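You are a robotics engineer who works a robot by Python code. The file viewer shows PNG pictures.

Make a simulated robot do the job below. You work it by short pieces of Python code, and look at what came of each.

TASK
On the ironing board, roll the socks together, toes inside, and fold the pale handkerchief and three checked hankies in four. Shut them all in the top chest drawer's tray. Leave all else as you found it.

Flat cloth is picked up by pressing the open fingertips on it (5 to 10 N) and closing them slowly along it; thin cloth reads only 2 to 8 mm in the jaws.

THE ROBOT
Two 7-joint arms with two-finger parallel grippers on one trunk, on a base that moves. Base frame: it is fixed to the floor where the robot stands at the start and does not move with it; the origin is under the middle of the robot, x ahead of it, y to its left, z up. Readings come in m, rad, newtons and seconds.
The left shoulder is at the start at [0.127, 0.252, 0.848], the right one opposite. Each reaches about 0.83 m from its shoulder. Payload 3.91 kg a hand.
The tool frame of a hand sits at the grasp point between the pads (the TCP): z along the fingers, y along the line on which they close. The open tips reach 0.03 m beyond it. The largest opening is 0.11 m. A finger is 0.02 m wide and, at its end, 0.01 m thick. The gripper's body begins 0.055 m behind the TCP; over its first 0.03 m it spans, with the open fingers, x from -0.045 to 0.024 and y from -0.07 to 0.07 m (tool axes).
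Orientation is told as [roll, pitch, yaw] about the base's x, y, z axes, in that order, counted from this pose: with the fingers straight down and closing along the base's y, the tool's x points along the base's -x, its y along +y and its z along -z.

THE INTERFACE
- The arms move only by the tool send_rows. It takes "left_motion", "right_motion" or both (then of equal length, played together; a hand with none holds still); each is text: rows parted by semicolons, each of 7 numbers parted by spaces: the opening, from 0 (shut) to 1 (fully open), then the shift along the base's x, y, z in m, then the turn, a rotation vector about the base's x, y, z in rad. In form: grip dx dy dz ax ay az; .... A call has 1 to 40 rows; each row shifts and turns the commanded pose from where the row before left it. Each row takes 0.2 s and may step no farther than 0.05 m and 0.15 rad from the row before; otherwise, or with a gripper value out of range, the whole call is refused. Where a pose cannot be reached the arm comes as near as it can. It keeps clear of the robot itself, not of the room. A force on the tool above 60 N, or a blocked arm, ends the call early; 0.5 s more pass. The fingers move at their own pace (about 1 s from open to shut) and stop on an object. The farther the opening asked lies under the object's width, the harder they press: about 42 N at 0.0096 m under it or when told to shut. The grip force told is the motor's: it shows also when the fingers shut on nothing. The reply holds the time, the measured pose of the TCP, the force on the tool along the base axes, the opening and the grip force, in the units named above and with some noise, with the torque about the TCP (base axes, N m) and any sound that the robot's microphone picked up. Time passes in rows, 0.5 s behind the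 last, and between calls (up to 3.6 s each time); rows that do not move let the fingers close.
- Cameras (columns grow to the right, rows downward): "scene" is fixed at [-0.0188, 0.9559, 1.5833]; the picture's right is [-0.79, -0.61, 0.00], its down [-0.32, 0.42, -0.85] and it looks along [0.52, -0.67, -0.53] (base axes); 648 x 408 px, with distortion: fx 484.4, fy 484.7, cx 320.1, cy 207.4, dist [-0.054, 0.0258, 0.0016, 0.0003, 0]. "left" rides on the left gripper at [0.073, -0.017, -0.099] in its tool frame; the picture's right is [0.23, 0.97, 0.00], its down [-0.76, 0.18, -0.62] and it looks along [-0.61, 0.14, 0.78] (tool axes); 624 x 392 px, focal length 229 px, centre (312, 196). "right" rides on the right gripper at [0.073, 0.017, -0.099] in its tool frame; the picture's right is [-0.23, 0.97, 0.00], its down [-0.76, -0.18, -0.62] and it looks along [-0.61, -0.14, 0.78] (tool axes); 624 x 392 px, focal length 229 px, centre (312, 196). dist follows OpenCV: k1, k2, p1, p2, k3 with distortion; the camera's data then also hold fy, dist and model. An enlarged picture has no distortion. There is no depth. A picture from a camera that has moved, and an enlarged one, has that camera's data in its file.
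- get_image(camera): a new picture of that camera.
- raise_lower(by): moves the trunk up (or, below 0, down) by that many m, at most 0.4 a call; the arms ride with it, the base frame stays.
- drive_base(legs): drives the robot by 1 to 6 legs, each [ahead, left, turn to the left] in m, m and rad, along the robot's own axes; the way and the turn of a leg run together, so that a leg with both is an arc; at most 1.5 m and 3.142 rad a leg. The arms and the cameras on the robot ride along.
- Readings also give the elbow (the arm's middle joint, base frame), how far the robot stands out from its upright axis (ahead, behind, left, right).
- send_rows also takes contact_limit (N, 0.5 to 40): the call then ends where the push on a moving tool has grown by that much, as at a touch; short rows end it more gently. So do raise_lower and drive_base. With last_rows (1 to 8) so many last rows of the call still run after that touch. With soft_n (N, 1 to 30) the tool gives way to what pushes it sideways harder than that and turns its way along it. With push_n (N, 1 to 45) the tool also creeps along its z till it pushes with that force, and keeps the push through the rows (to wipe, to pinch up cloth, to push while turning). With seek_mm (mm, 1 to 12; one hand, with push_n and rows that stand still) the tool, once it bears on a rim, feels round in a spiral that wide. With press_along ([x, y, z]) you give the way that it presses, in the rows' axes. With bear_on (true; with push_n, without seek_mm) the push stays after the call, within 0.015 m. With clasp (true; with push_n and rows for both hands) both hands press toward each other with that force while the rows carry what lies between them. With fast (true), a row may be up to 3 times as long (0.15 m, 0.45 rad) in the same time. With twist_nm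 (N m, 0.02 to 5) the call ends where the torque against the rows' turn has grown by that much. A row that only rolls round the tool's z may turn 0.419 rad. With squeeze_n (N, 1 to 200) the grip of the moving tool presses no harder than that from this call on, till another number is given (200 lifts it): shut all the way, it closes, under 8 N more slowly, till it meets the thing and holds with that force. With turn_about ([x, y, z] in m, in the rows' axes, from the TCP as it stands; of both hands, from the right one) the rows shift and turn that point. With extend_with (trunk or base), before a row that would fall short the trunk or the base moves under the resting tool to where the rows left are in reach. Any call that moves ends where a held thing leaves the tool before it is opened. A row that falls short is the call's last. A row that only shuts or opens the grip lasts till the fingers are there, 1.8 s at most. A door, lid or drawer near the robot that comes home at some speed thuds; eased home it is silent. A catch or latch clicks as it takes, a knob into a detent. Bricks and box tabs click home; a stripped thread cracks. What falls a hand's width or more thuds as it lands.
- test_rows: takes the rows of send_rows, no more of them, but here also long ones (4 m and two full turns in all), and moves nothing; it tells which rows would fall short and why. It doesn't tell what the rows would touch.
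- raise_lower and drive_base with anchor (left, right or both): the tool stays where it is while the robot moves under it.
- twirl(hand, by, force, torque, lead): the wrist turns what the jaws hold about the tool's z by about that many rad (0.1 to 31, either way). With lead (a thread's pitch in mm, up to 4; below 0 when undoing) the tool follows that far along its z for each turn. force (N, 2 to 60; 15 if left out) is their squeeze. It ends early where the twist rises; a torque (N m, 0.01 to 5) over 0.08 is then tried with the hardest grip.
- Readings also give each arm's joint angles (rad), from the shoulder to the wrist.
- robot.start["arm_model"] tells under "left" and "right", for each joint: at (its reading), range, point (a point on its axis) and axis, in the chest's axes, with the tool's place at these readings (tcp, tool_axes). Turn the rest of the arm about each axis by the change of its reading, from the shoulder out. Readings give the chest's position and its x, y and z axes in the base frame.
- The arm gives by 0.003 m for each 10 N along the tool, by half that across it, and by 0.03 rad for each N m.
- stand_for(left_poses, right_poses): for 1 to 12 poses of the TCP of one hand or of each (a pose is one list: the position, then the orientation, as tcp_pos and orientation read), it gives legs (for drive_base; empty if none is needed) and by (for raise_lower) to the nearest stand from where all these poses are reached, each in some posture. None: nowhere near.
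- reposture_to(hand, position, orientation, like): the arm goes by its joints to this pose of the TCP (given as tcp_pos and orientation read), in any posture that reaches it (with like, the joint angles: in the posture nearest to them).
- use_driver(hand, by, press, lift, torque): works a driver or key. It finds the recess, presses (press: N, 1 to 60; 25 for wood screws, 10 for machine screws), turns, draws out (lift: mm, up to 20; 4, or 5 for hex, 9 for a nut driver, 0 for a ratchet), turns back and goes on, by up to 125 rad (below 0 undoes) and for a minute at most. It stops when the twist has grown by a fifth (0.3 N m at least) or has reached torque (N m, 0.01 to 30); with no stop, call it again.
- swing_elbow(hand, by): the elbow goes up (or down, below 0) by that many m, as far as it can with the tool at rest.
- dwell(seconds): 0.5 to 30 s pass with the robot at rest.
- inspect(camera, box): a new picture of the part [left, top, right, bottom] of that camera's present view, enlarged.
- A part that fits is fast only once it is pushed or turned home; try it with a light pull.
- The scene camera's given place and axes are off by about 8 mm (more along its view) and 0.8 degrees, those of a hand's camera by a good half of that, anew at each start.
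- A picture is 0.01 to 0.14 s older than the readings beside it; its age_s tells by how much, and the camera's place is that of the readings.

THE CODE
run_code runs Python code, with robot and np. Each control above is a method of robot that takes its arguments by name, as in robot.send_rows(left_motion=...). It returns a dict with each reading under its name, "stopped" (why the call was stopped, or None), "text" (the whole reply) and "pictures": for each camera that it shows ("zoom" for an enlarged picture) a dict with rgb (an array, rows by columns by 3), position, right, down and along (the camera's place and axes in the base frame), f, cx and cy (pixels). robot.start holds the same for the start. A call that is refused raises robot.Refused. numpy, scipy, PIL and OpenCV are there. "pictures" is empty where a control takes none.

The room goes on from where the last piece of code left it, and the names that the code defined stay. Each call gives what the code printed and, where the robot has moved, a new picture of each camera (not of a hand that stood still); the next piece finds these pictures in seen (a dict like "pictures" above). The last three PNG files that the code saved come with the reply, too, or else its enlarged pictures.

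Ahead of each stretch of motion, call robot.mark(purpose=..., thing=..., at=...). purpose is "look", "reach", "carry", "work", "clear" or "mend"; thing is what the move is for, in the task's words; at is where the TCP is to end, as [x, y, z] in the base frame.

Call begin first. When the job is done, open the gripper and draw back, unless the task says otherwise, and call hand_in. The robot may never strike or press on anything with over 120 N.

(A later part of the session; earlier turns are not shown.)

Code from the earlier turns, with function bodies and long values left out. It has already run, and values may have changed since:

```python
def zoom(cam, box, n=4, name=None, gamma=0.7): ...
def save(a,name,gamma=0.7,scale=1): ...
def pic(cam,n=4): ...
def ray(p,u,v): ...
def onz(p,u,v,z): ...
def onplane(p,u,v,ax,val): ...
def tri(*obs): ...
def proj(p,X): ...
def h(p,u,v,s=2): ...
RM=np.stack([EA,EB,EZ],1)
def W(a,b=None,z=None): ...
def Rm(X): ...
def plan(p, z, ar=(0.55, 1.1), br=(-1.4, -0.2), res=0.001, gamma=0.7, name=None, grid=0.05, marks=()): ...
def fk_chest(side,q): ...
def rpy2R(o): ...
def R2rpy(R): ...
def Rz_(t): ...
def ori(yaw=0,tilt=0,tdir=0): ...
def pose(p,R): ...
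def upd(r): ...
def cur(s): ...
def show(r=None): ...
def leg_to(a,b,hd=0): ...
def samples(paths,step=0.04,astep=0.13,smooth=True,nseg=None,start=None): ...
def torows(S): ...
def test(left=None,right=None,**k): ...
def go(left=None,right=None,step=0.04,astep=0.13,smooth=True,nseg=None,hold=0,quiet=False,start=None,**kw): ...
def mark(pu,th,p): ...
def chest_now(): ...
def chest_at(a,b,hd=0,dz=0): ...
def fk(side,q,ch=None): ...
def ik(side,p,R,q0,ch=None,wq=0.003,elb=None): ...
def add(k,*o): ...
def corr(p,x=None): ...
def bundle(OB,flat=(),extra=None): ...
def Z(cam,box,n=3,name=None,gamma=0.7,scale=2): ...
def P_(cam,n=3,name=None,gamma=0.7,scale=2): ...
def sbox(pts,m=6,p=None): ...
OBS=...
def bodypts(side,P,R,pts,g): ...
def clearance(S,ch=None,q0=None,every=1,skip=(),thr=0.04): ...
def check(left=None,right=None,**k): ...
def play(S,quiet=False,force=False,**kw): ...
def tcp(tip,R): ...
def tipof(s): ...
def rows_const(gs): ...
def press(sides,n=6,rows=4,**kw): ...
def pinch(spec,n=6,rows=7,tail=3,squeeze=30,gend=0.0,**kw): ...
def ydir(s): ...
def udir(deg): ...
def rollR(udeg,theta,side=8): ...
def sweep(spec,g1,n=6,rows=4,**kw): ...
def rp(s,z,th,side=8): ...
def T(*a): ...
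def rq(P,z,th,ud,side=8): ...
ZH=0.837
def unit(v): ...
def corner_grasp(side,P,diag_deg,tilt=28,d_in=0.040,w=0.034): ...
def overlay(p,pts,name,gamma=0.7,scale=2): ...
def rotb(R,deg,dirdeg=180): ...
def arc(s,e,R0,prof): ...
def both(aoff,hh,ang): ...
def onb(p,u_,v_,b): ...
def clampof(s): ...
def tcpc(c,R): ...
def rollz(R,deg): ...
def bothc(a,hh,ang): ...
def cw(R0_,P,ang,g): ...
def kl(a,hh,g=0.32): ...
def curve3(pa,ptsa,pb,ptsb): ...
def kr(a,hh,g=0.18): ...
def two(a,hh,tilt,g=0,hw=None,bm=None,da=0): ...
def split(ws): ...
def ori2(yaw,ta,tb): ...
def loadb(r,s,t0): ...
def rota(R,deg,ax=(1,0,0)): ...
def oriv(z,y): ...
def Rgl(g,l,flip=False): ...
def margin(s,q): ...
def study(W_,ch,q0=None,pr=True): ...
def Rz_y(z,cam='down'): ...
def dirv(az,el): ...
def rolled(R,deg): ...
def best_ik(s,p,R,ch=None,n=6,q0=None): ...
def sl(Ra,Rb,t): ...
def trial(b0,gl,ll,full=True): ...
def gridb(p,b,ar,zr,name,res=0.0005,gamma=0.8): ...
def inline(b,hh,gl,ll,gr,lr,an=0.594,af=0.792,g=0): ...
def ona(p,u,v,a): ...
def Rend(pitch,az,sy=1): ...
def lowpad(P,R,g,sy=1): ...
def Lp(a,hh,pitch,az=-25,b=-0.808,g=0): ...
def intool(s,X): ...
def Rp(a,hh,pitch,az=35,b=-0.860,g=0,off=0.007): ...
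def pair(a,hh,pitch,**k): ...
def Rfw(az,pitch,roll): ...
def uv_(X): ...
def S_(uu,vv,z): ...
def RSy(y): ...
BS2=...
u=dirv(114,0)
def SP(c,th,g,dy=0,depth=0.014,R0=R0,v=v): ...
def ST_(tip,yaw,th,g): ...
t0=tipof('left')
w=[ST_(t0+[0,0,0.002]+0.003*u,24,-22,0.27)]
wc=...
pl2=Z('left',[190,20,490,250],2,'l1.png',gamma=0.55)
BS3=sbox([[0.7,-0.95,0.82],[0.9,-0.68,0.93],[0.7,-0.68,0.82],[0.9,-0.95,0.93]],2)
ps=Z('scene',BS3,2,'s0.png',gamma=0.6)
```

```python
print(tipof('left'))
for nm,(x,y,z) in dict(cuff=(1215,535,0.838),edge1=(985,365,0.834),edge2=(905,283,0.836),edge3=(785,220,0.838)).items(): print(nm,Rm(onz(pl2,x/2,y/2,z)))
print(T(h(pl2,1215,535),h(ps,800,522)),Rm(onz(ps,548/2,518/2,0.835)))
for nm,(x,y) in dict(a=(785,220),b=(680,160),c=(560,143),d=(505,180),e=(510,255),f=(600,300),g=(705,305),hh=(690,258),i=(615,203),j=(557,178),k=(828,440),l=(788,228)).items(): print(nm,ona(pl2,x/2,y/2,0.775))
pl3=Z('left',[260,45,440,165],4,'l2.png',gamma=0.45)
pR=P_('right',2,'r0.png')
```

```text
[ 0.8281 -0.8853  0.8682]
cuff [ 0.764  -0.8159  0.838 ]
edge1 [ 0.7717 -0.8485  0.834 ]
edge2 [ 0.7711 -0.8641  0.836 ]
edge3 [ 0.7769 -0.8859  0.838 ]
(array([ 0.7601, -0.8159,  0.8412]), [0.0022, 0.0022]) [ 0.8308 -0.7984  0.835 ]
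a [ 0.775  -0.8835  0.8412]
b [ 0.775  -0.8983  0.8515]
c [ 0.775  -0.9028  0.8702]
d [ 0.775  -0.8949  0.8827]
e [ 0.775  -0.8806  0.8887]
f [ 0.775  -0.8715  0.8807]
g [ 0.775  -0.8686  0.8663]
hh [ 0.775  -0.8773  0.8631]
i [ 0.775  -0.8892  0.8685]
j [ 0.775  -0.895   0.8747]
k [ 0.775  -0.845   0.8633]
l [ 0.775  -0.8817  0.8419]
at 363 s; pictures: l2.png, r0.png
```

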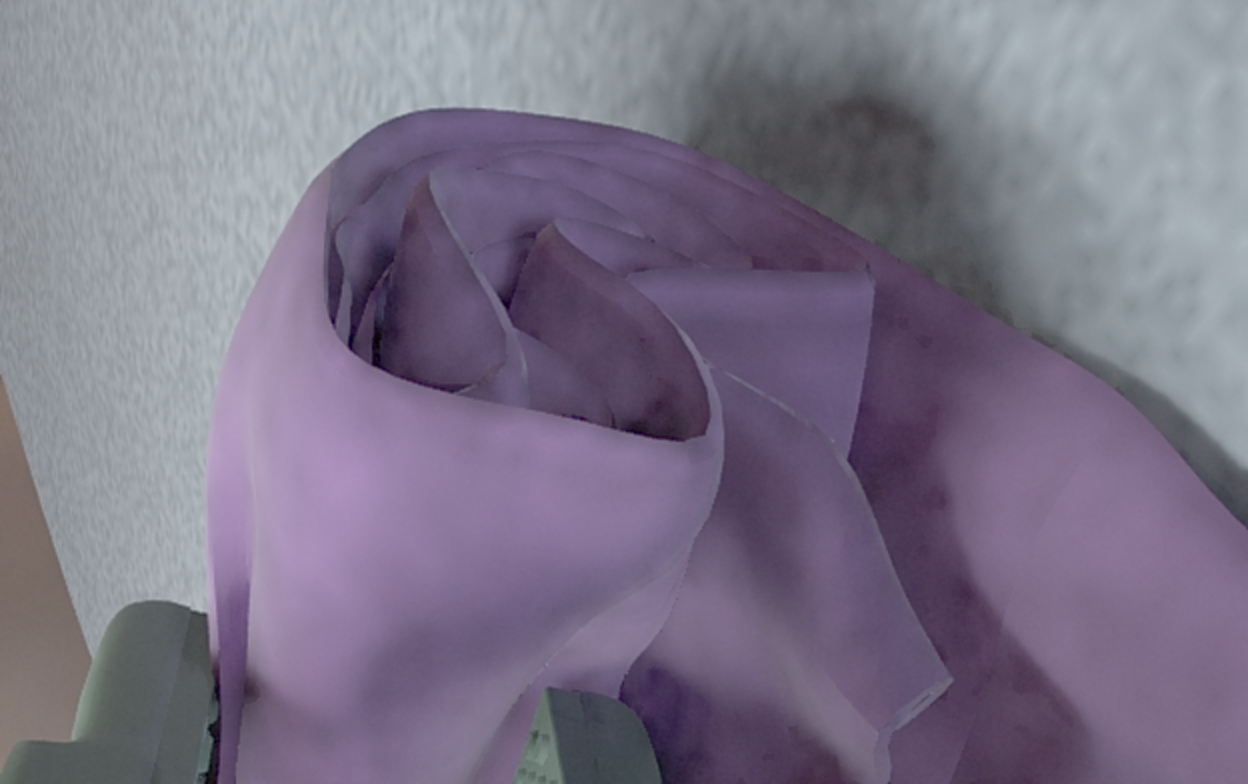

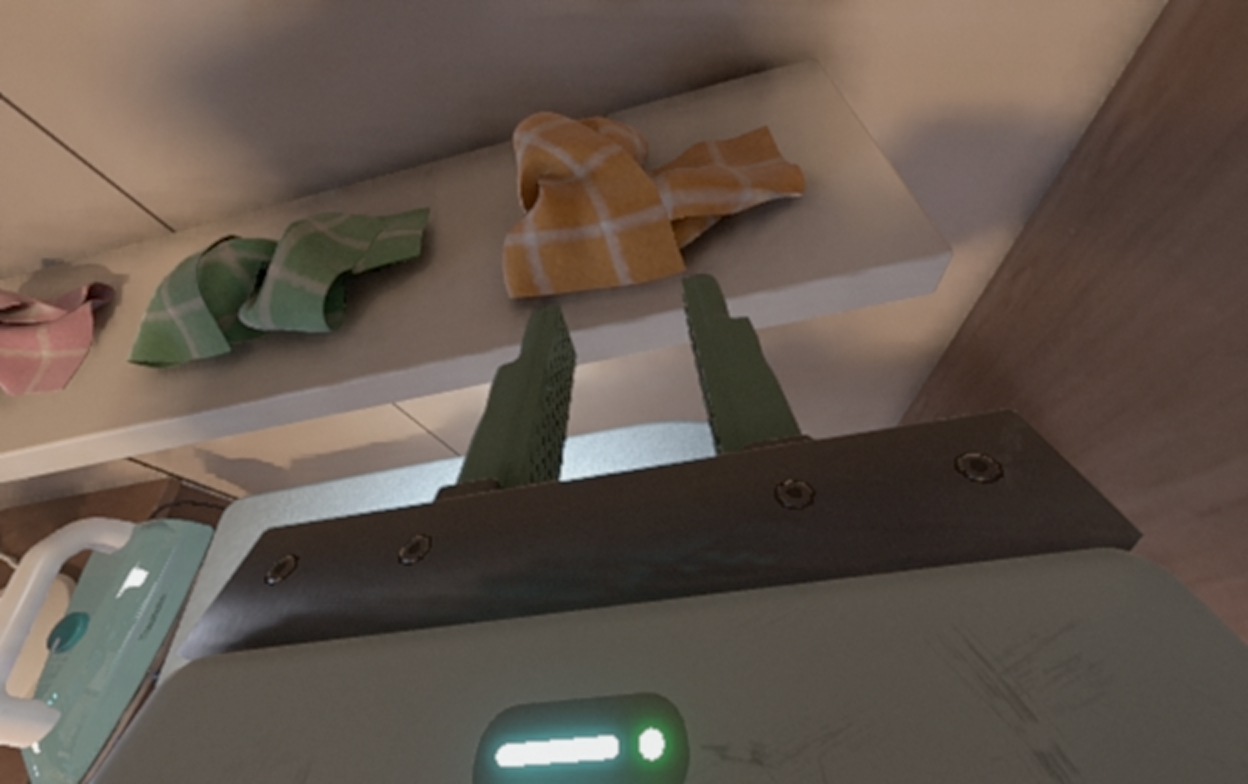

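```python
t0=tipof('left')
w=[ST_(t0+[0,-0.002,0.007],4,59,0.09)]
wf=[ST_(t0+[-0.002,0.018,0.014],4,59,0.09),ST_(t0+[-0.004,0.045,0.013],4,60,0.09),ST_(t0+[-0.005,0.070,0.004],4,60,0.09)]
if check(left=w+wf):
    mark('mend','socks',wf[-1][0])
    r=go(left=w,nseg=[2],hold=2,squeeze_n=200)
    pl2=Z('left',[190,20,490,250],2,'l1.png',gamma=0.5)
```

```text
TEST 4 rows: every row is in reach
left ik err 0.0000 q [ 1.19  0.26 -1.13  0.92  1.91 -0.66  0.23] elb [ 0.48 -0.5   1.05]
right ik err 0.0000 q [ 2.19  0.77 -1.85  2.    0.57 -1.17 -1.59] elb [ 0.46 -1.27  1.32]
hands (0.239, 'body', 'body', 2)
near: {('left', 'board'): (0.015, 'body', 0), ('right', 'ward'): (0.029, 'elbow', 0)}
t 363.8 stopped None
l [ 0.8178 -0.8634  0.8892] z [ 0.33 -0.8  -0.5 ] y [-0.04  0.51 -0.86] F [0.6 0.7 0.7] w 0.0118 g 11.5 q [ 1.24  0.08 -1.18  0.76  1.86 -0.6   0.28] elb [ 0.5  -0.56  1.06]
r [ 0.7817 -1.      1.225 ] z [ 0.94 -0.01 -0.35] y [-0.01 -1.    0.  ] F [-0.3 -0.2  0.9] w 0.0368 g 0.0 q [ 2.19  0.77 -1.85  2.    0.57 -1.18 -1.59] elb [ 0.46 -1.27  1.32]
base [ 0.1866 -0.8135] 0.2 chest [ 0.1942 -0.8097  1.2379] bow 14.0 out [0.65, 0.28, 0.33, 0.53] travel [-0.486, 0.029]
NOTE: ["left joints allow a turn about the tool's z of: [3.316, -2.967]"]
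at 364 s; pictures: scene, left, l1.png
```

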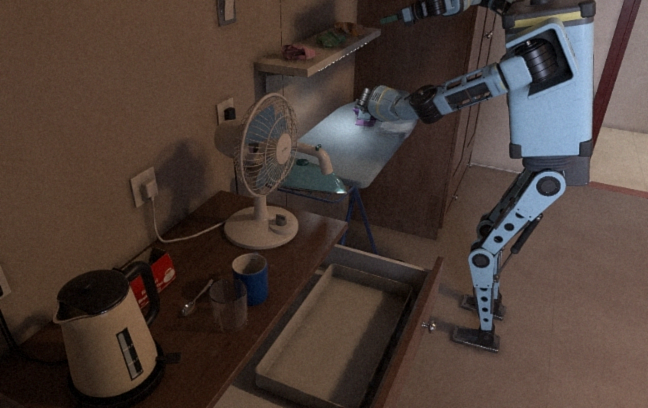

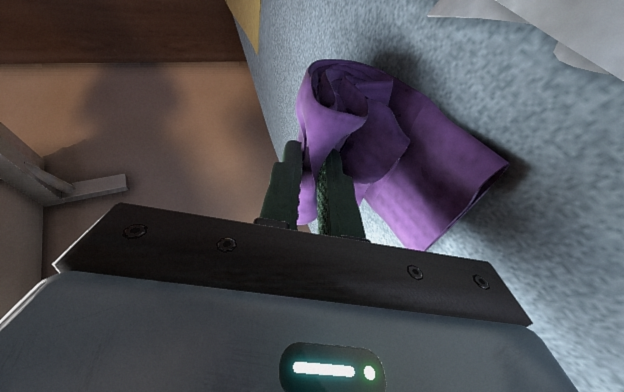

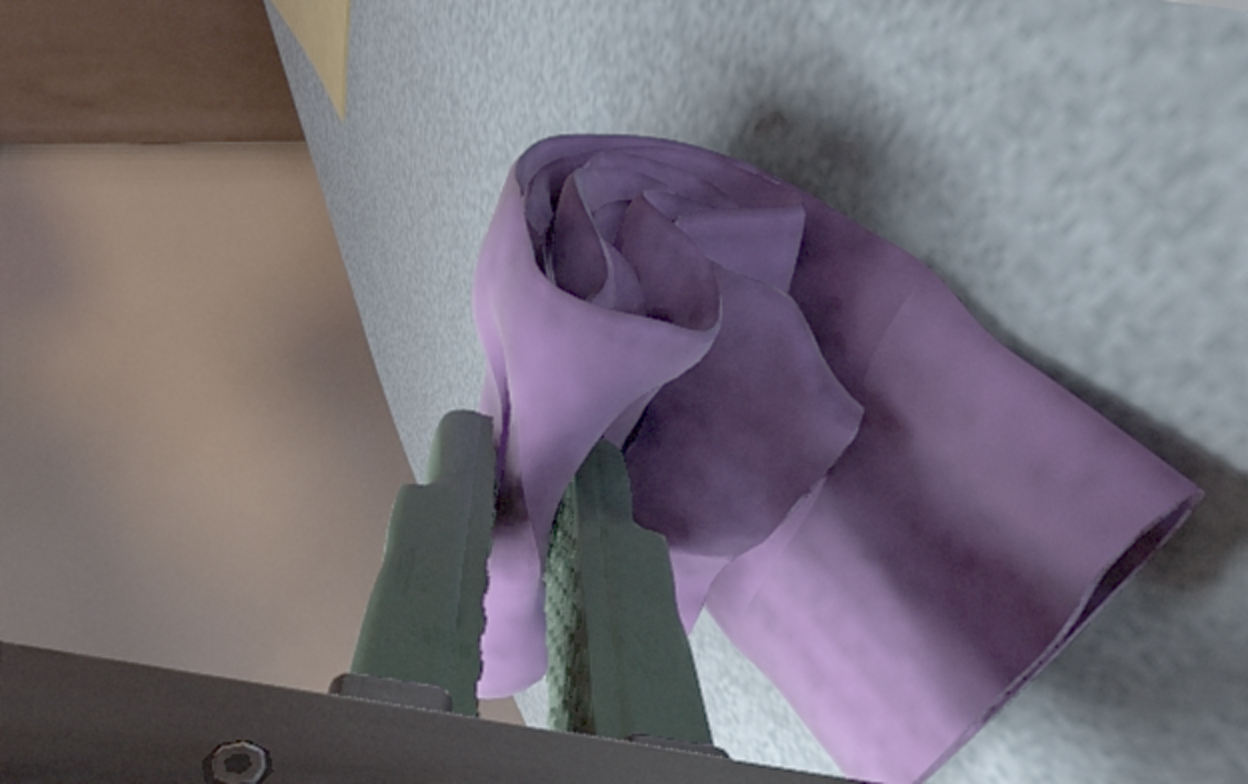

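```python
r=go(left=wf,step=0.015)
pl2=Z('left',[190,20,490,250],2,'l1.png',gamma=0.5)
ps=Z('scene',BS3,2,'s0.png',gamma=0.6)
```

```text
t 366.1 stopped None
l [ 0.8127 -0.7906  0.8869] z [ 0.33 -0.81 -0.48] y [-0.03  0.5  -0.87] F [0.5 0.3 0.4] w 0.0115 g 10.6 q [ 1.2   0.27 -1.15  0.92  1.94 -0.65  0.22] elb [ 0.49 -0.49  1.05]
r [ 0.7818 -0.9999  1.2248] z [ 0.94 -0.01 -0.35] y [-0.01 -1.    0.  ] F [-0.3 -0.2  0.9] w 0.0368 g 0.1 q [ 2.19  0.77 -1.85  2.    0.57 -1.18 -1.59] elb [ 0.46 -1.27  1.32]
base [ 0.1866 -0.8135] 0.2 chest [ 0.1946 -0.8095  1.2372] bow 14.1 out [0.65, 0.28, 0.39, 0.53] travel [-0.486, 0.029]
NOTE: ["left joints allow a turn about the tool's z of: [3.142, -3.142]"]
at 366 s; pictures: scene, left, l1.png, s0.png
```

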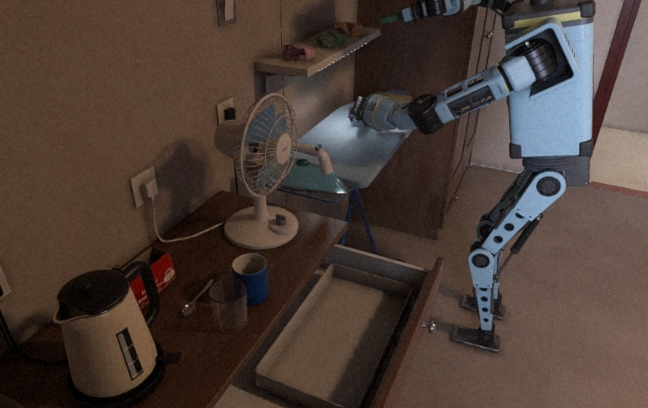

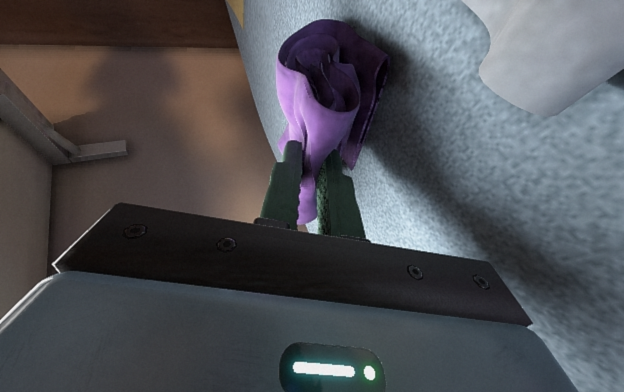

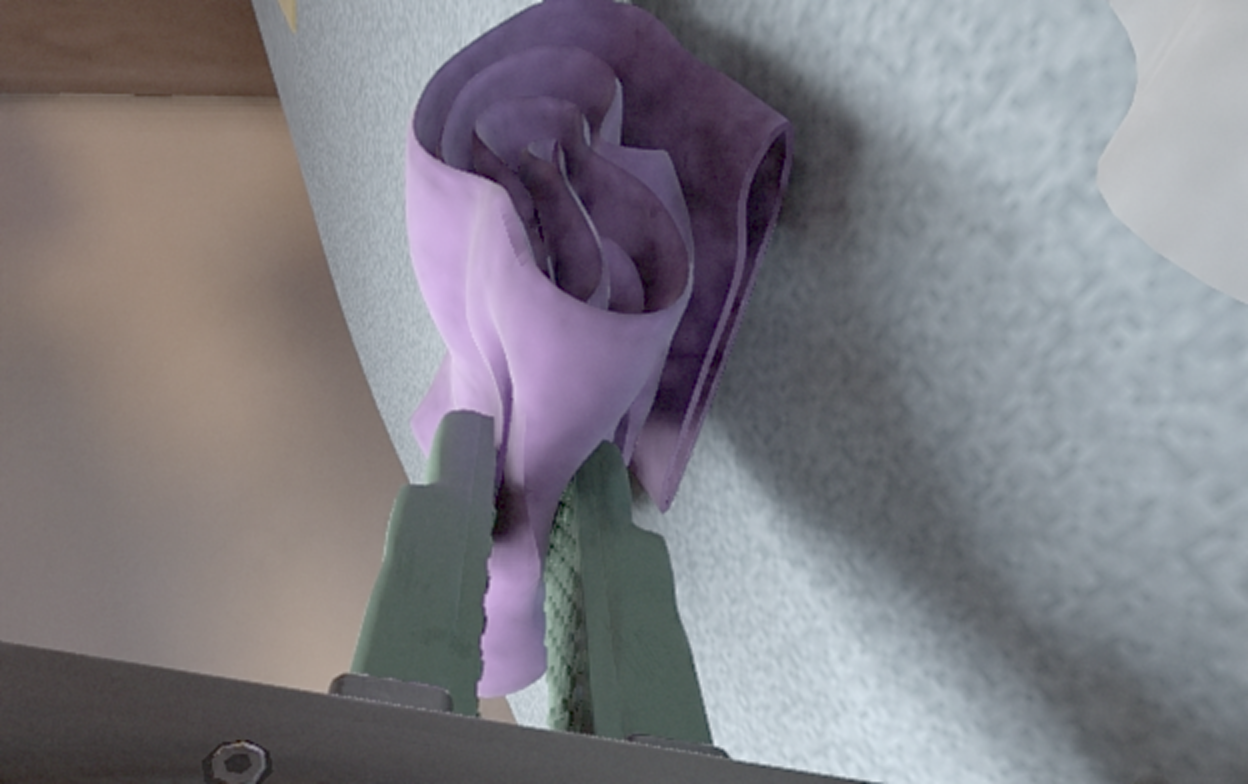

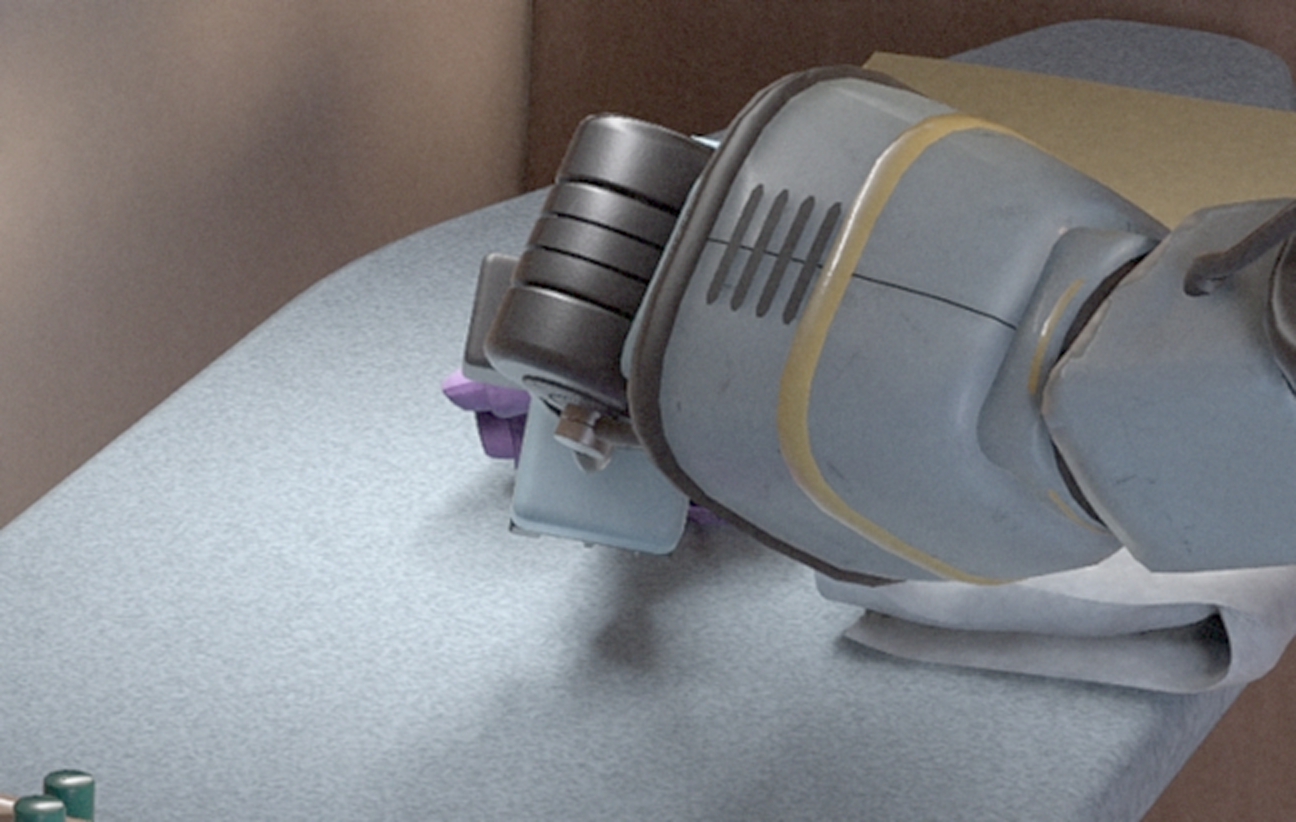

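```python
t0=tipof('left');zz=(RM.T@cur('left')[1])[:,2]
w=[ST_(t0+[0,0.003,-0.002],4,59,0.22),ST_(t0-0.022*zz+[0,0.004,-0.005],4,59,0.26),ST_(t0-0.05*zz+[0,0.004,-0.002],4,57,0.28),ST_(t0+[-0.04,0.085,0.06],0,50,0.3)]
if check(left=w):
    mark('clear','socks',w[-1][0])
    r=go(left=w,nseg=[2,2,2,2])
    pl2=Z('left',[190,20,490,250],2,'l1.png',gamma=0.5)
    ps=Z('scene',BS3,2,'s0.png',gamma=0.6)
```

```text
TEST 5 rows: every row is in reach
left ik err 0.0000 q [ 1.33  0.6  -1.28  1.36  1.78 -0.75  0.55] elb [ 0.47 -0.39  1.1 ]
right ik err 0.0000 q [ 2.19  0.77 -1.85  2.    0.57 -1.17 -1.59] elb [ 0.46 -1.27  1.32]
hands (0.271, 'body', 'body', 6)
near: {('left', 'board'): (0.017, 'body', 0), ('right', 'ward'): (0.029, 'elbow', 5)}
t 368.5 stopped None
l [ 0.7747 -0.708   0.9514] z [ 0.28 -0.73 -0.62] y [-0.    0.64 -0.77] F [0.4 0.5 0.6] w 0.0326 g 0.1 q [ 1.34  0.6  -1.3   1.36  1.79 -0.74  0.56] elb [ 0.47 -0.39  1.11]
r [ 0.7816 -0.9999  1.2248] z [ 0.94 -0.01 -0.35] y [-0.01 -1.    0.  ] F [-0.3 -0.4  0.9] w 0.0368 g 0.0 q [ 2.19  0.77 -1.85  2.    0.57 -1.18 -1.59] elb [ 0.46 -1.27  1.32]
base [ 0.1866 -0.8135] 0.2 chest [ 0.1942 -0.8096  1.2375] bow 14.0 out [0.63, 0.28, 0.49, 0.53] travel [-0.486, 0.029]
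NOTE: ["left joints allow a turn about the tool's z of: [3.491, -2.967]"]
at 369 s; pictures: scene, left, l1.png, s0.png
```

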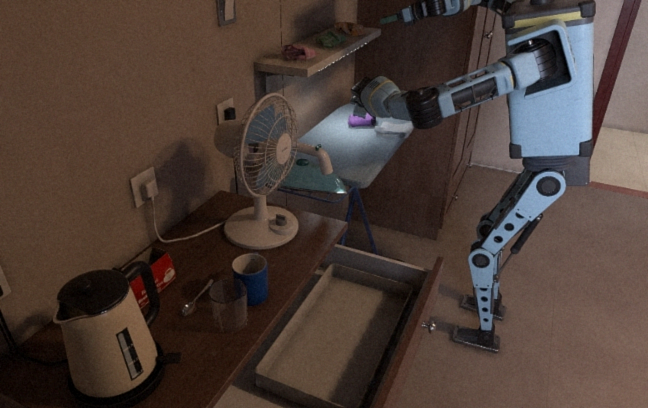

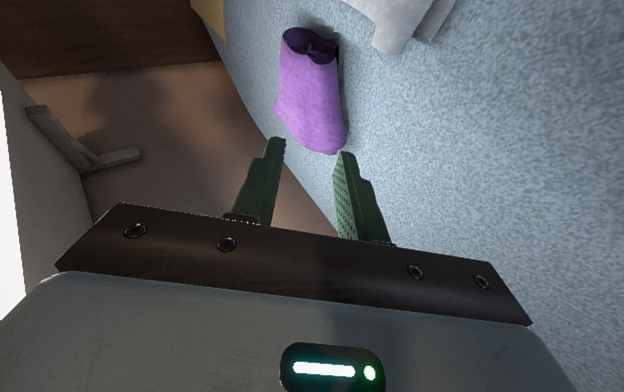

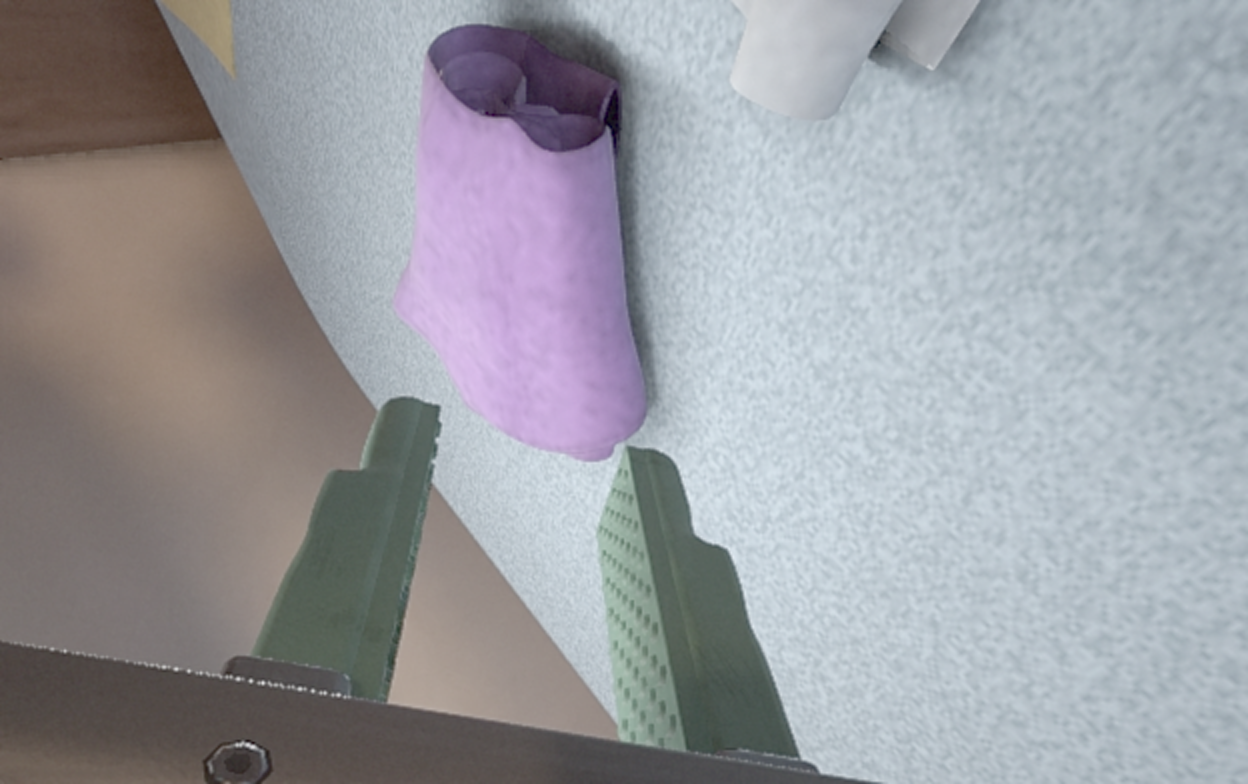

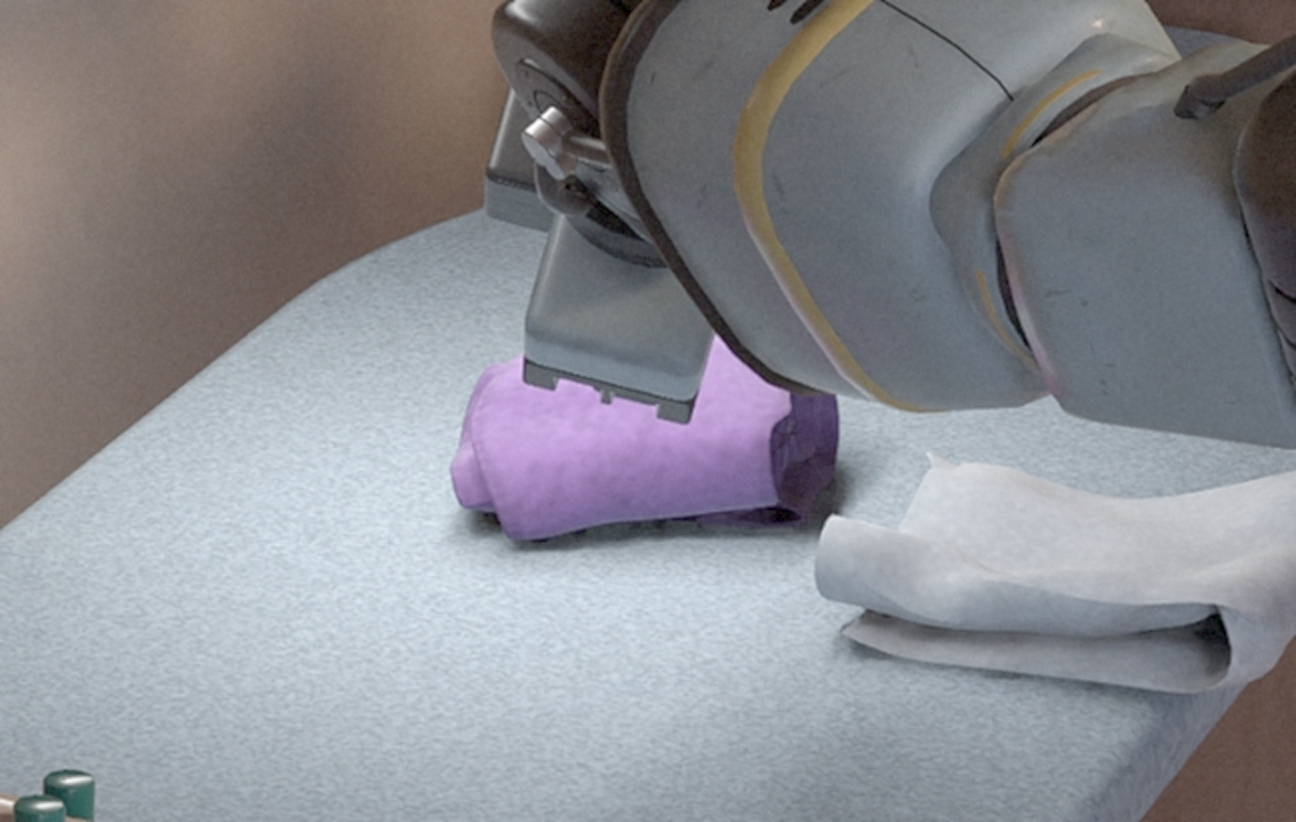

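```python
OBS['socks']=([0.76,-0.875,0.83],[0.88,-0.775,0.89]);OBS['pale']=([0.6,-0.885,0.83],[0.74,-0.74,0.865])
RO=Rfw(25,15,-90);print((RM.T@RO).round(2))
pr_,Rr_=cur('right')
def up_(P,R,g): return lowpad(P,R,g,1)
w=[(pr_+[-0.005,-0.012,-0.045],sl(Rr_,RO,0.6),0.6),up_([0.845,-1.025,1.188],RO,0.8),up_([0.885,-1.010,1.186],RO,0.8)]
w2=[up_([0.897,-1.006,1.172],RO,0.8),up_([0.904,-1.005,1.153],RO,0.8),up_([0.86,-1.005,1.153],RO,0.8)]
check(right=w+w2)
S=samples({'right':w+w2})
for p,R,g in S['right']:
    Rr=RM.T@R;print((p+Rr@[0,-g*0.055,0.03]).round(3),(p+Rr@[0,g*0.055,0.03]).round(3))
```

```text
[[ 0.42 -0.23  0.88]
 [-0.91 -0.11  0.41]
 [ 0.   -0.97 -0.26]]
TEST 18 rows: every row is in reach
right ik err 0.0000 q [ 1.54  0.93 -1.4   1.79  0.39 -0.47 -0.51] elb [ 0.43 -1.31  1.18]
left ik err 0.0000 q [ 1.34  0.6  -1.3   1.36  1.79 -0.74  0.56] elb [ 0.47 -0.39  1.11]
hands (0.27, 'body', 'body', 0)
near: {('right', 'ward'): (0.002, 'fore', 12), ('right', 'shelf'): (0.021, 'fing', 16)}
[ 0.81  -0.981  1.214] [ 0.81  -1.019  1.214]
[ 0.808 -0.978  1.209] [ 0.807 -1.02   1.204]
[ 0.807 -0.977  1.205] [ 0.805 -1.022  1.194]
[ 0.806 -0.976  1.202] [ 0.804 -1.023  1.184]
[ 0.806 -0.976  1.199] [ 0.802 -1.024  1.173]
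[ 0.806 -0.978  1.197] [ 0.801 -1.025  1.163]
[ 0.807 -0.98   1.195] [ 0.8   -1.025  1.153]
[ 0.808 -0.983  1.194] [ 0.799 -1.025  1.144]
[ 0.81  -0.989  1.192] [ 0.8   -1.027  1.134]
[ 0.816 -0.998  1.19 ] [ 0.803 -1.031  1.124]
[ 0.824 -1.009  1.188] [ 0.808 -1.035  1.115]
[ 0.834 -1.018  1.187] [ 0.816 -1.037  1.108]
[ 0.845 -1.025  1.188] [ 0.824 -1.035  1.103]
[ 0.864 -1.019  1.187] [ 0.843 -1.028  1.102]
[ 0.885 -1.01   1.186] [ 0.864 -1.02   1.101]
[ 0.897 -1.006  1.172] [ 0.876 -1.016  1.087]
[ 0.904 -1.005  1.153] [ 0.883 -1.015  1.068]
[ 0.892 -1.005  1.153] [ 0.872 -1.015  1.068]
[ 0.86  -1.005  1.153] [ 0.839 -1.015  1.068]
at 369 s; pictures: scene
```

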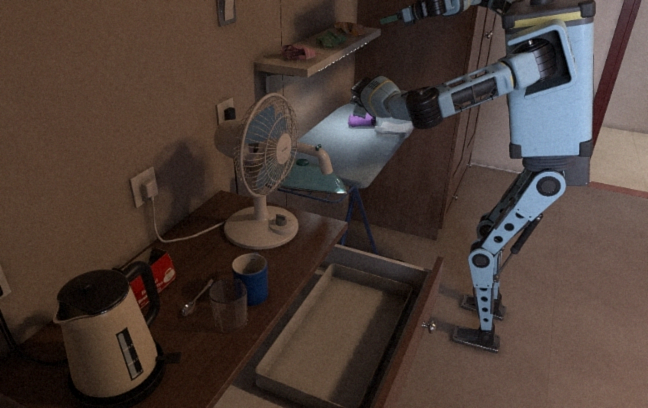

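```python
def lay_seq(B0,Ls,an,af,gn=30,gf=28,ln=(0,0,-5,-10,-5,8,22,34,42),lf=(5,0,-5,-10,-5,10,26,40,48)):
    k=Ls/0.272
    P=[(0.012,0.25),(0.045,0.208),(0.105,0.15),(0.175,0.085),(0.165,0.072),(0.12,0.062),(0.08,0.052),(0.042,0.04),(0.023,0.02)]
    N=[];F=[]
    for (db,hh),l1,l2 in zip(P,ln,lf):
        Rn,Rf=Rgl(gn,l1),Rgl(gf,l2)
        N.append((tcp([an,B0+db*k,ZH+hh*k],Rn),Rn,0));F.append((tcp([af,B0+db*k,ZH+hh*k],Rf),Rf,0))
    return N,F
N,F=lay_seq(-0.728,0.25,0.62,0.835,gn=40,gf=25)
q0={'left':[1.7,0.4,-1.8,1.3,1.3,-1.2,0.9],'right':[1.6,0.5,-1.5,1.9,0.6,-1.2,1.2]}
for base in [(0.2,-0.64,0),(0.2,-0.70,0),(0.2,-0.62,-12),(0.24,-0.66,0),(0.18,-0.6,-20)]:
    print('==',base);study({'left':F,'right':N},chest_at(*base),q0=q0)
```

```text
== (0.2, -0.64, 0)
left q0 [ 1.58 -0.4  -0.71  0.68  0.28 -1.65  0.71] margin (0.0, 2)
right q0 [ 1.45  0.44 -1.22  2.35  0.7  -2.01  1.53] margin (0.0, 6)
left ik err 0.0943 q [ 1.37 -0.4  -1.57  0.55  0.38 -1.58  0.83] elb [ 0.49 -0.54  1.11]
right ik err 0.0000 q [ 0.94  0.81 -1.47  2.13 -0.04 -0.78  2.03] elb [ 0.39 -1.11  1.04]
hands (-0.022, 'fore', 'body', 7)
near: {('left', 'shelf'): (0.025, 'body', 1), ('left', 'socks'): (-0.022, 'body', 15), ('left', 'board'): (0.016, 'body', 15), ('left', 'pale'): (0.016, 'cam', 15), ('right', 'pale'): (0.006, 'fing', 15)}
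== (0.2, -0.7, 0)
left q0 [ 1.37 -0.4  -0.35  0.99 -0.14 -1.8   0.46] margin (0.0, 2)
right q0 [ 1.53  0.26 -1.32  2.21  0.71 -2.01  1.62] margin (0.0, 6)
left ik err 0.0571 q [ 1.37 -0.4  -1.57  0.44  0.37 -1.54  0.79] elb [ 0.49 -0.6   1.11]
right ik err 0.0000 q [ 1.05  0.63 -1.59  2.07 -0.07 -0.91  2.13] elb [ 0.43 -1.12  1.03]
hands (-0.064, 'fore', 'body', 3)
near: {('left', 'shelf'): (0.025, 'body', 1), ('left', 'socks'): (-0.022, 'body', 15), ('left', 'board'): (0.016, 'body', 15), ('left', 'pale'): (0.016, 'cam', 15), ('right', 'pale'): (0.006, 'fing', 15)}
== (0.2, -0.62, -12)
left q0 [ 1.34 -0.4  -0.22  1.03 -0.33 -1.84  0.5 ] margin (0.0, 2)
right q0 [ 1.29  0.24 -1.09  2.22  0.54 -1.99  1.19] margin (0.02, 6)
left ik err 0.0592 q [ 1.4  -0.4  -1.57  0.31  0.45 -1.58  0.85] elb [ 0.51 -0.58  1.11]
right ik err 0.0000 q [ 0.83  0.63 -1.26  2.    0.29 -0.7   1.52] elb [ 0.3  -1.07  1.  ]
hands (-0.065, 'fore', 'body', 4)
near: {('left', 'shelf'): (0.025, 'body', 1), ('left', 'socks'): (-0.022, 'body', 15), ('left', 'board'): (0.016, 'body', 15), ('left', 'pale'): (0.016, 'cam', 15), ('right', 'pale'): (0.006, 'fing', 15)}
== (0.24, -0.66, 0)
left q0 [ 1.34 -0.4  -0.54  1.08 -0.02 -1.88  0.61] margin (0.0, 2)
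right q0 [ 1.63  0.38 -1.4   2.41  0.83 -2.01  1.8 ] margin (0.0, 6)
left ik err 0.0610 q [ 1.34 -0.4  -1.57  0.59  0.36 -1.67  0.86] elb [ 0.53 -0.56  1.1 ]
right ik err 0.0000 q [ 1.16  0.76 -1.82  2.22 -0.22 -0.94  2.34] elb [ 0.47 -1.12  1.07]
hands (-0.053, 'fore', 'body', 6)
near: {('left', 'shelf'): (0.025, 'body', 1), ('left', 'socks'): (-0.022, 'body', 15), ('left', 'board'): (0.016, 'body', 15), ('left', 'pale'): (0.016, 'cam', 15), ('right', 'pale'): (0.006, 'fing', 15)}
== (0.18, -0.6, -20)
left q0 [ 1.33 -0.3  -0.16  1.08 -0.34 -1.87  0.51] margin (0.0, 2)
right q0 [ 1.3   0.16 -1.08  2.07  0.54 -1.86  1.03] margin (0.15, 6)
left ik err 0.0546 q [ 1.33 -0.4  -0.53  0.19 -0.56 -1.54  0.75] elb [ 0.51 -0.6   1.12]
right ik err 0.0000 q [ 0.88  0.49 -1.22  1.83  0.55 -0.66  1.2 ] elb [ 0.26 -1.03  0.99]
hands (-0.064, 'fore', 'body', 5)
near: {('left', 'shelf'): (0.025, 'body', 1), ('left', 'socks'): (-0.022, 'body', 15), ('left', 'board'): (0.016, 'body', 15), ('left', 'pale'): (0.016, 'cam', 15), ('right', 'pale'): (0.006, 'fing', 15)}
at 369 s; pictures: none, as the robot has not moved
```

```python
def lay_seq(B0,Ls,an,af,gn=30,gf=28,ln=(-17,-16,-14,-10,-8,0,8,16,24),lf=(26,18,8,2,8,24,36,44,48),sg=-1):
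    k=Ls/0.272
    P=[(0.012,0.25),(0.045,0.208),(0.105,0.15),(0.175,0.085),(0.165,0.072),(0.12,0.062),(0.08,0.052),(0.042,0.04),(0.023,0.023)]
    N=[];F=[]
    for (db,hh),l1,l2 in zip(P,ln,lf):
        Rn,Rf=Rgl(gn,sg*l1),Rgl(gf,sg*l2)
        N.append((tcp([an,B0+sg*db*k,ZH+hh*k],Rn),Rn,0));F.append((tcp([af,B0+sg*db*k,ZH+hh*k],Rf),Rf,0))
    return N,F
N,F=lay_seq(-0.60,0.25,0.62,0.835,gn=40,gf=25,lf=(26,20,14,10,14,26,36,44,48))
for base in [(0.2,-0.64,0),(0.2,-0.70,0),(0.19,-0.62,-12),(0.19,-0.60,-22),(0.16,-0.66,-10)]:
    print('==',base);study({'left':F,'right':N},chest_at(*base),q0=q0)
```

```text
== (0.2, -0.64, 0)
left q0 [ 1.26  0.05 -0.52  1.37  0.66 -1.6   0.77] margin (0.02, 2)
right q0 [ 1.3   0.2  -1.15  2.22  0.51 -1.91  1.59] margin (0.03, 6)
left ik err 0.0000 q [ 0.9   0.08 -0.46  1.11  0.95 -0.97  0.4 ] elb [ 0.45 -0.37  0.99]
right ik err 0.0000 q [ 1.13  0.01 -1.6   1.67  0.15 -1.98  1.34] elb [ 0.48 -0.86  1.02]
hands (0.022, 'fore', 'body', 15)
near: {('left', 'shelf'): (0.025, 'body', 0), ('left', 'socks'): (0.037, 'fing', 8), ('left', 'ironbody'): (0.037, 'fore', 15), ('left', 'board'): (0.019, 'body', 15)}
== (0.2, -0.7, 0)
left q0 [ 1.26  0.21 -0.53  1.44  0.79 -1.6   0.75] margin (0.23, 2)
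right q0 [ 1.31  0.02 -1.18  2.06  0.43 -1.91  1.59] margin (0.07, 6)
left ik err 0.0000 q [ 0.89  0.21 -0.46  1.15  1.08 -0.99  0.35] elb [ 0.45 -0.39  0.99]
right ik err 0.0000 q [ 1.15 -0.17 -1.62  1.46  0.19 -1.94  1.36] elb [ 0.48 -0.86  1.03]
hands (0.015, 'fore', 'body', 15)
near: {('left', 'shelf'): (0.025, 'body', 0), ('left', 'socks'): (0.037, 'fing', 8), ('left', 'board'): (0.019, 'body', 15)}
== (0.19, -0.62, -12)
left q0 [ 1.24  0.36 -0.59  1.57  0.79 -1.59  0.98] margin (0.32, 2)
right q0 [ 1.3   0.08 -1.16  2.08  0.53 -1.76  1.43] margin (0.17, 6)
left ik err 0.0000 q [ 0.83  0.38 -0.57  1.34  1.02 -0.84  0.67] elb [ 0.48 -0.31  0.98]
right ik err 0.0000 q [ 1.13 -0.11 -1.63  1.56  0.13 -1.84  1.21] elb [ 0.43 -0.86  1.02]
hands (0.055, 'fore', 'body', 15)
near: {('left', 'shelf'): (0.025, 'body', 0), ('left', 'socks'): (0.037, 'fing', 8), ('left', 'ironbody'): (0.023, 'fore', 15), ('left', 'ironhandle'): (0.035, 'fore', 15), ('left', 'board'): (0.019, 'body', 15)}
== (0.19, -0.6, -22)
left q0 [ 1.17  0.58 -0.56  1.75  0.85 -1.6   1.13] margin (0.4, 6)
right q0 [ 1.3  -0.01 -1.17  1.99  0.56 -1.67  1.31] margin (0.21, 2)
left ik err 0.0000 q [ 0.72  0.62 -0.58  1.53  0.98 -0.74  0.92] elb [ 0.52 -0.26  0.99]
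right ik err 0.0000 q [ 1.13 -0.19 -1.66  1.51  0.11 -1.74  1.11] elb [ 0.39 -0.85  1.03]
hands (0.066, 'fore', 'body', 7)
near: {('left', 'shelf'): (0.025, 'body', 0), ('left', 'socks'): (0.037, 'fing', 8), ('left', 'ironhandle'): (0.011, 'fore', 15), ('left', 'ironbody'): (0.024, 'fore', 15), ('left', 'board'): (0.019, 'body', 15)}
== (0.16, -0.66, -10)
left q0 [ 1.24  0.29 -0.46  1.43  0.75 -1.6   0.78] margin (0.3, 2)
right q0 [ 1.3  -0.01 -1.14  1.92  0.47 -1.74  1.39] margin (0.18, 2)
left ik err 0.0000 q [ 0.87  0.28 -0.38  1.16  1.05 -0.95  0.42] elb [ 0.45 -0.37  0.99]
right ik err 0.0000 q [ 1.15 -0.22 -1.59  1.36  0.13 -1.77  1.18] elb [ 0.41 -0.85  1.03]
hands (0.024, 'fore', 'body', 15)
near: {('left', 'shelf'): (0.025, 'body', 0), ('left', 'socks'): (0.037, 'fing', 8), ('left', 'ironbody'): (0.036, 'fore', 15), ('left', 'board'): (0.019, 'body', 15)}
at 369 s; pictures: none, as the robot has not moved
```

```python
mark('reach','checked hanky (orange)',up_([0.885,-1.010,1.186],RO,0.8)[0])
r=upd(robot.drive_base(legs=[leg_to(0.19,-0.65,-8)],anchor='right'));show()
pr_,Rr_=cur('right')
w=[(pr_+[-0.002,-0.012,-0.05],sl(Rr_,RO,0.65),0.65),up_([0.845,-1.022,1.186],RO,0.8),up_([0.882,-1.011,1.184],RO,0.8)]
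if check(right=w):
    r=go(right=w,astep=0.145)
    pr2=Z('right',[190,30,450,230],3,'r1.png',gamma=0.5)
    BH=sbox([[0.82,-1.1,1.08],[1.0,-0.92,1.22],[0.82,-0.92,1.08],[1.0,-1.1,1.22]],2)
    psh=Z('scene',BH,4,'s1.png',gamma=0.5)
```

```text
t 372.5 stopped None
l [ 0.7867 -0.6283  0.9507] z [ 0.17 -0.77 -0.62] y [ 0.09  0.64 -0.77] F [0.5 0.6 0.4] w 0.0326 g 0.1 q [ 1.34  0.6  -1.29  1.36  1.79 -0.74  0.56] elb [ 0.53 -0.27  1.11]
r [ 0.7835 -0.9985  1.224 ] z [ 0.94 -0.   -0.34] y [-0. -1.  0.] F [ 0.1 -0.2  0.7] w 0.0368 g 0.1 q [ 2.2   0.94 -1.91  1.84  0.65 -0.75 -1.85] elb [ 0.35 -1.18  1.31]
base [ 0.1911 -0.6457] -7.8 chest [ 0.1977 -0.647   1.2374] bow 14.0 out [0.67, 0.28, 0.49, 0.58] travel [-0.486, 0.029]
TEST 14 rows: every row is in reach
right ik err 0.0002 q [ 1.65  0.9  -1.42  1.35  1.91 -0.3  -2.03] elb [ 0.38 -1.17  1.2 ]
left ik err 0.0000 q [ 1.34  0.6  -1.29  1.36  1.79 -0.74  0.55] elb [ 0.53 -0.27  1.11]
hands (0.341, 'body', 'body', 2)
near: {('right', 'shelf'): (0.034, 'fing', 14)}
t 376.0 stopped None
l [ 0.7861 -0.6282  0.951 ] z [ 0.17 -0.77 -0.62] y [ 0.09  0.64 -0.77] F [0.4 0.9 0.4] w 0.0326 g 0.1 q [ 1.34  0.6  -1.29  1.35  1.79 -0.74  0.55] elb [ 0.53 -0.27  1.11]
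r [ 0.8456 -1.0281  1.1496] z [ 0.88  0.41 -0.26] y [-0.24 -0.11 -0.97] F [ 0.1 -0.4  1. ] w 0.0877 g 0.1 q [ 1.71  0.9  -1.51  1.34  2.02 -0.26 -2.1 ] elb [ 0.38 -1.17  1.21]
base [ 0.1911 -0.6456] -7.8 chest [ 0.1967 -0.647   1.238 ] bow 13.9 out [0.74, 0.28, 0.49, 0.56] travel [-0.486, 0.029]
NOTE: ["right joints allow a turn about the tool's z of: [5.76, -1.047]"]
at 376 s; pictures: scene, right, left, r1.png, s1.png
```

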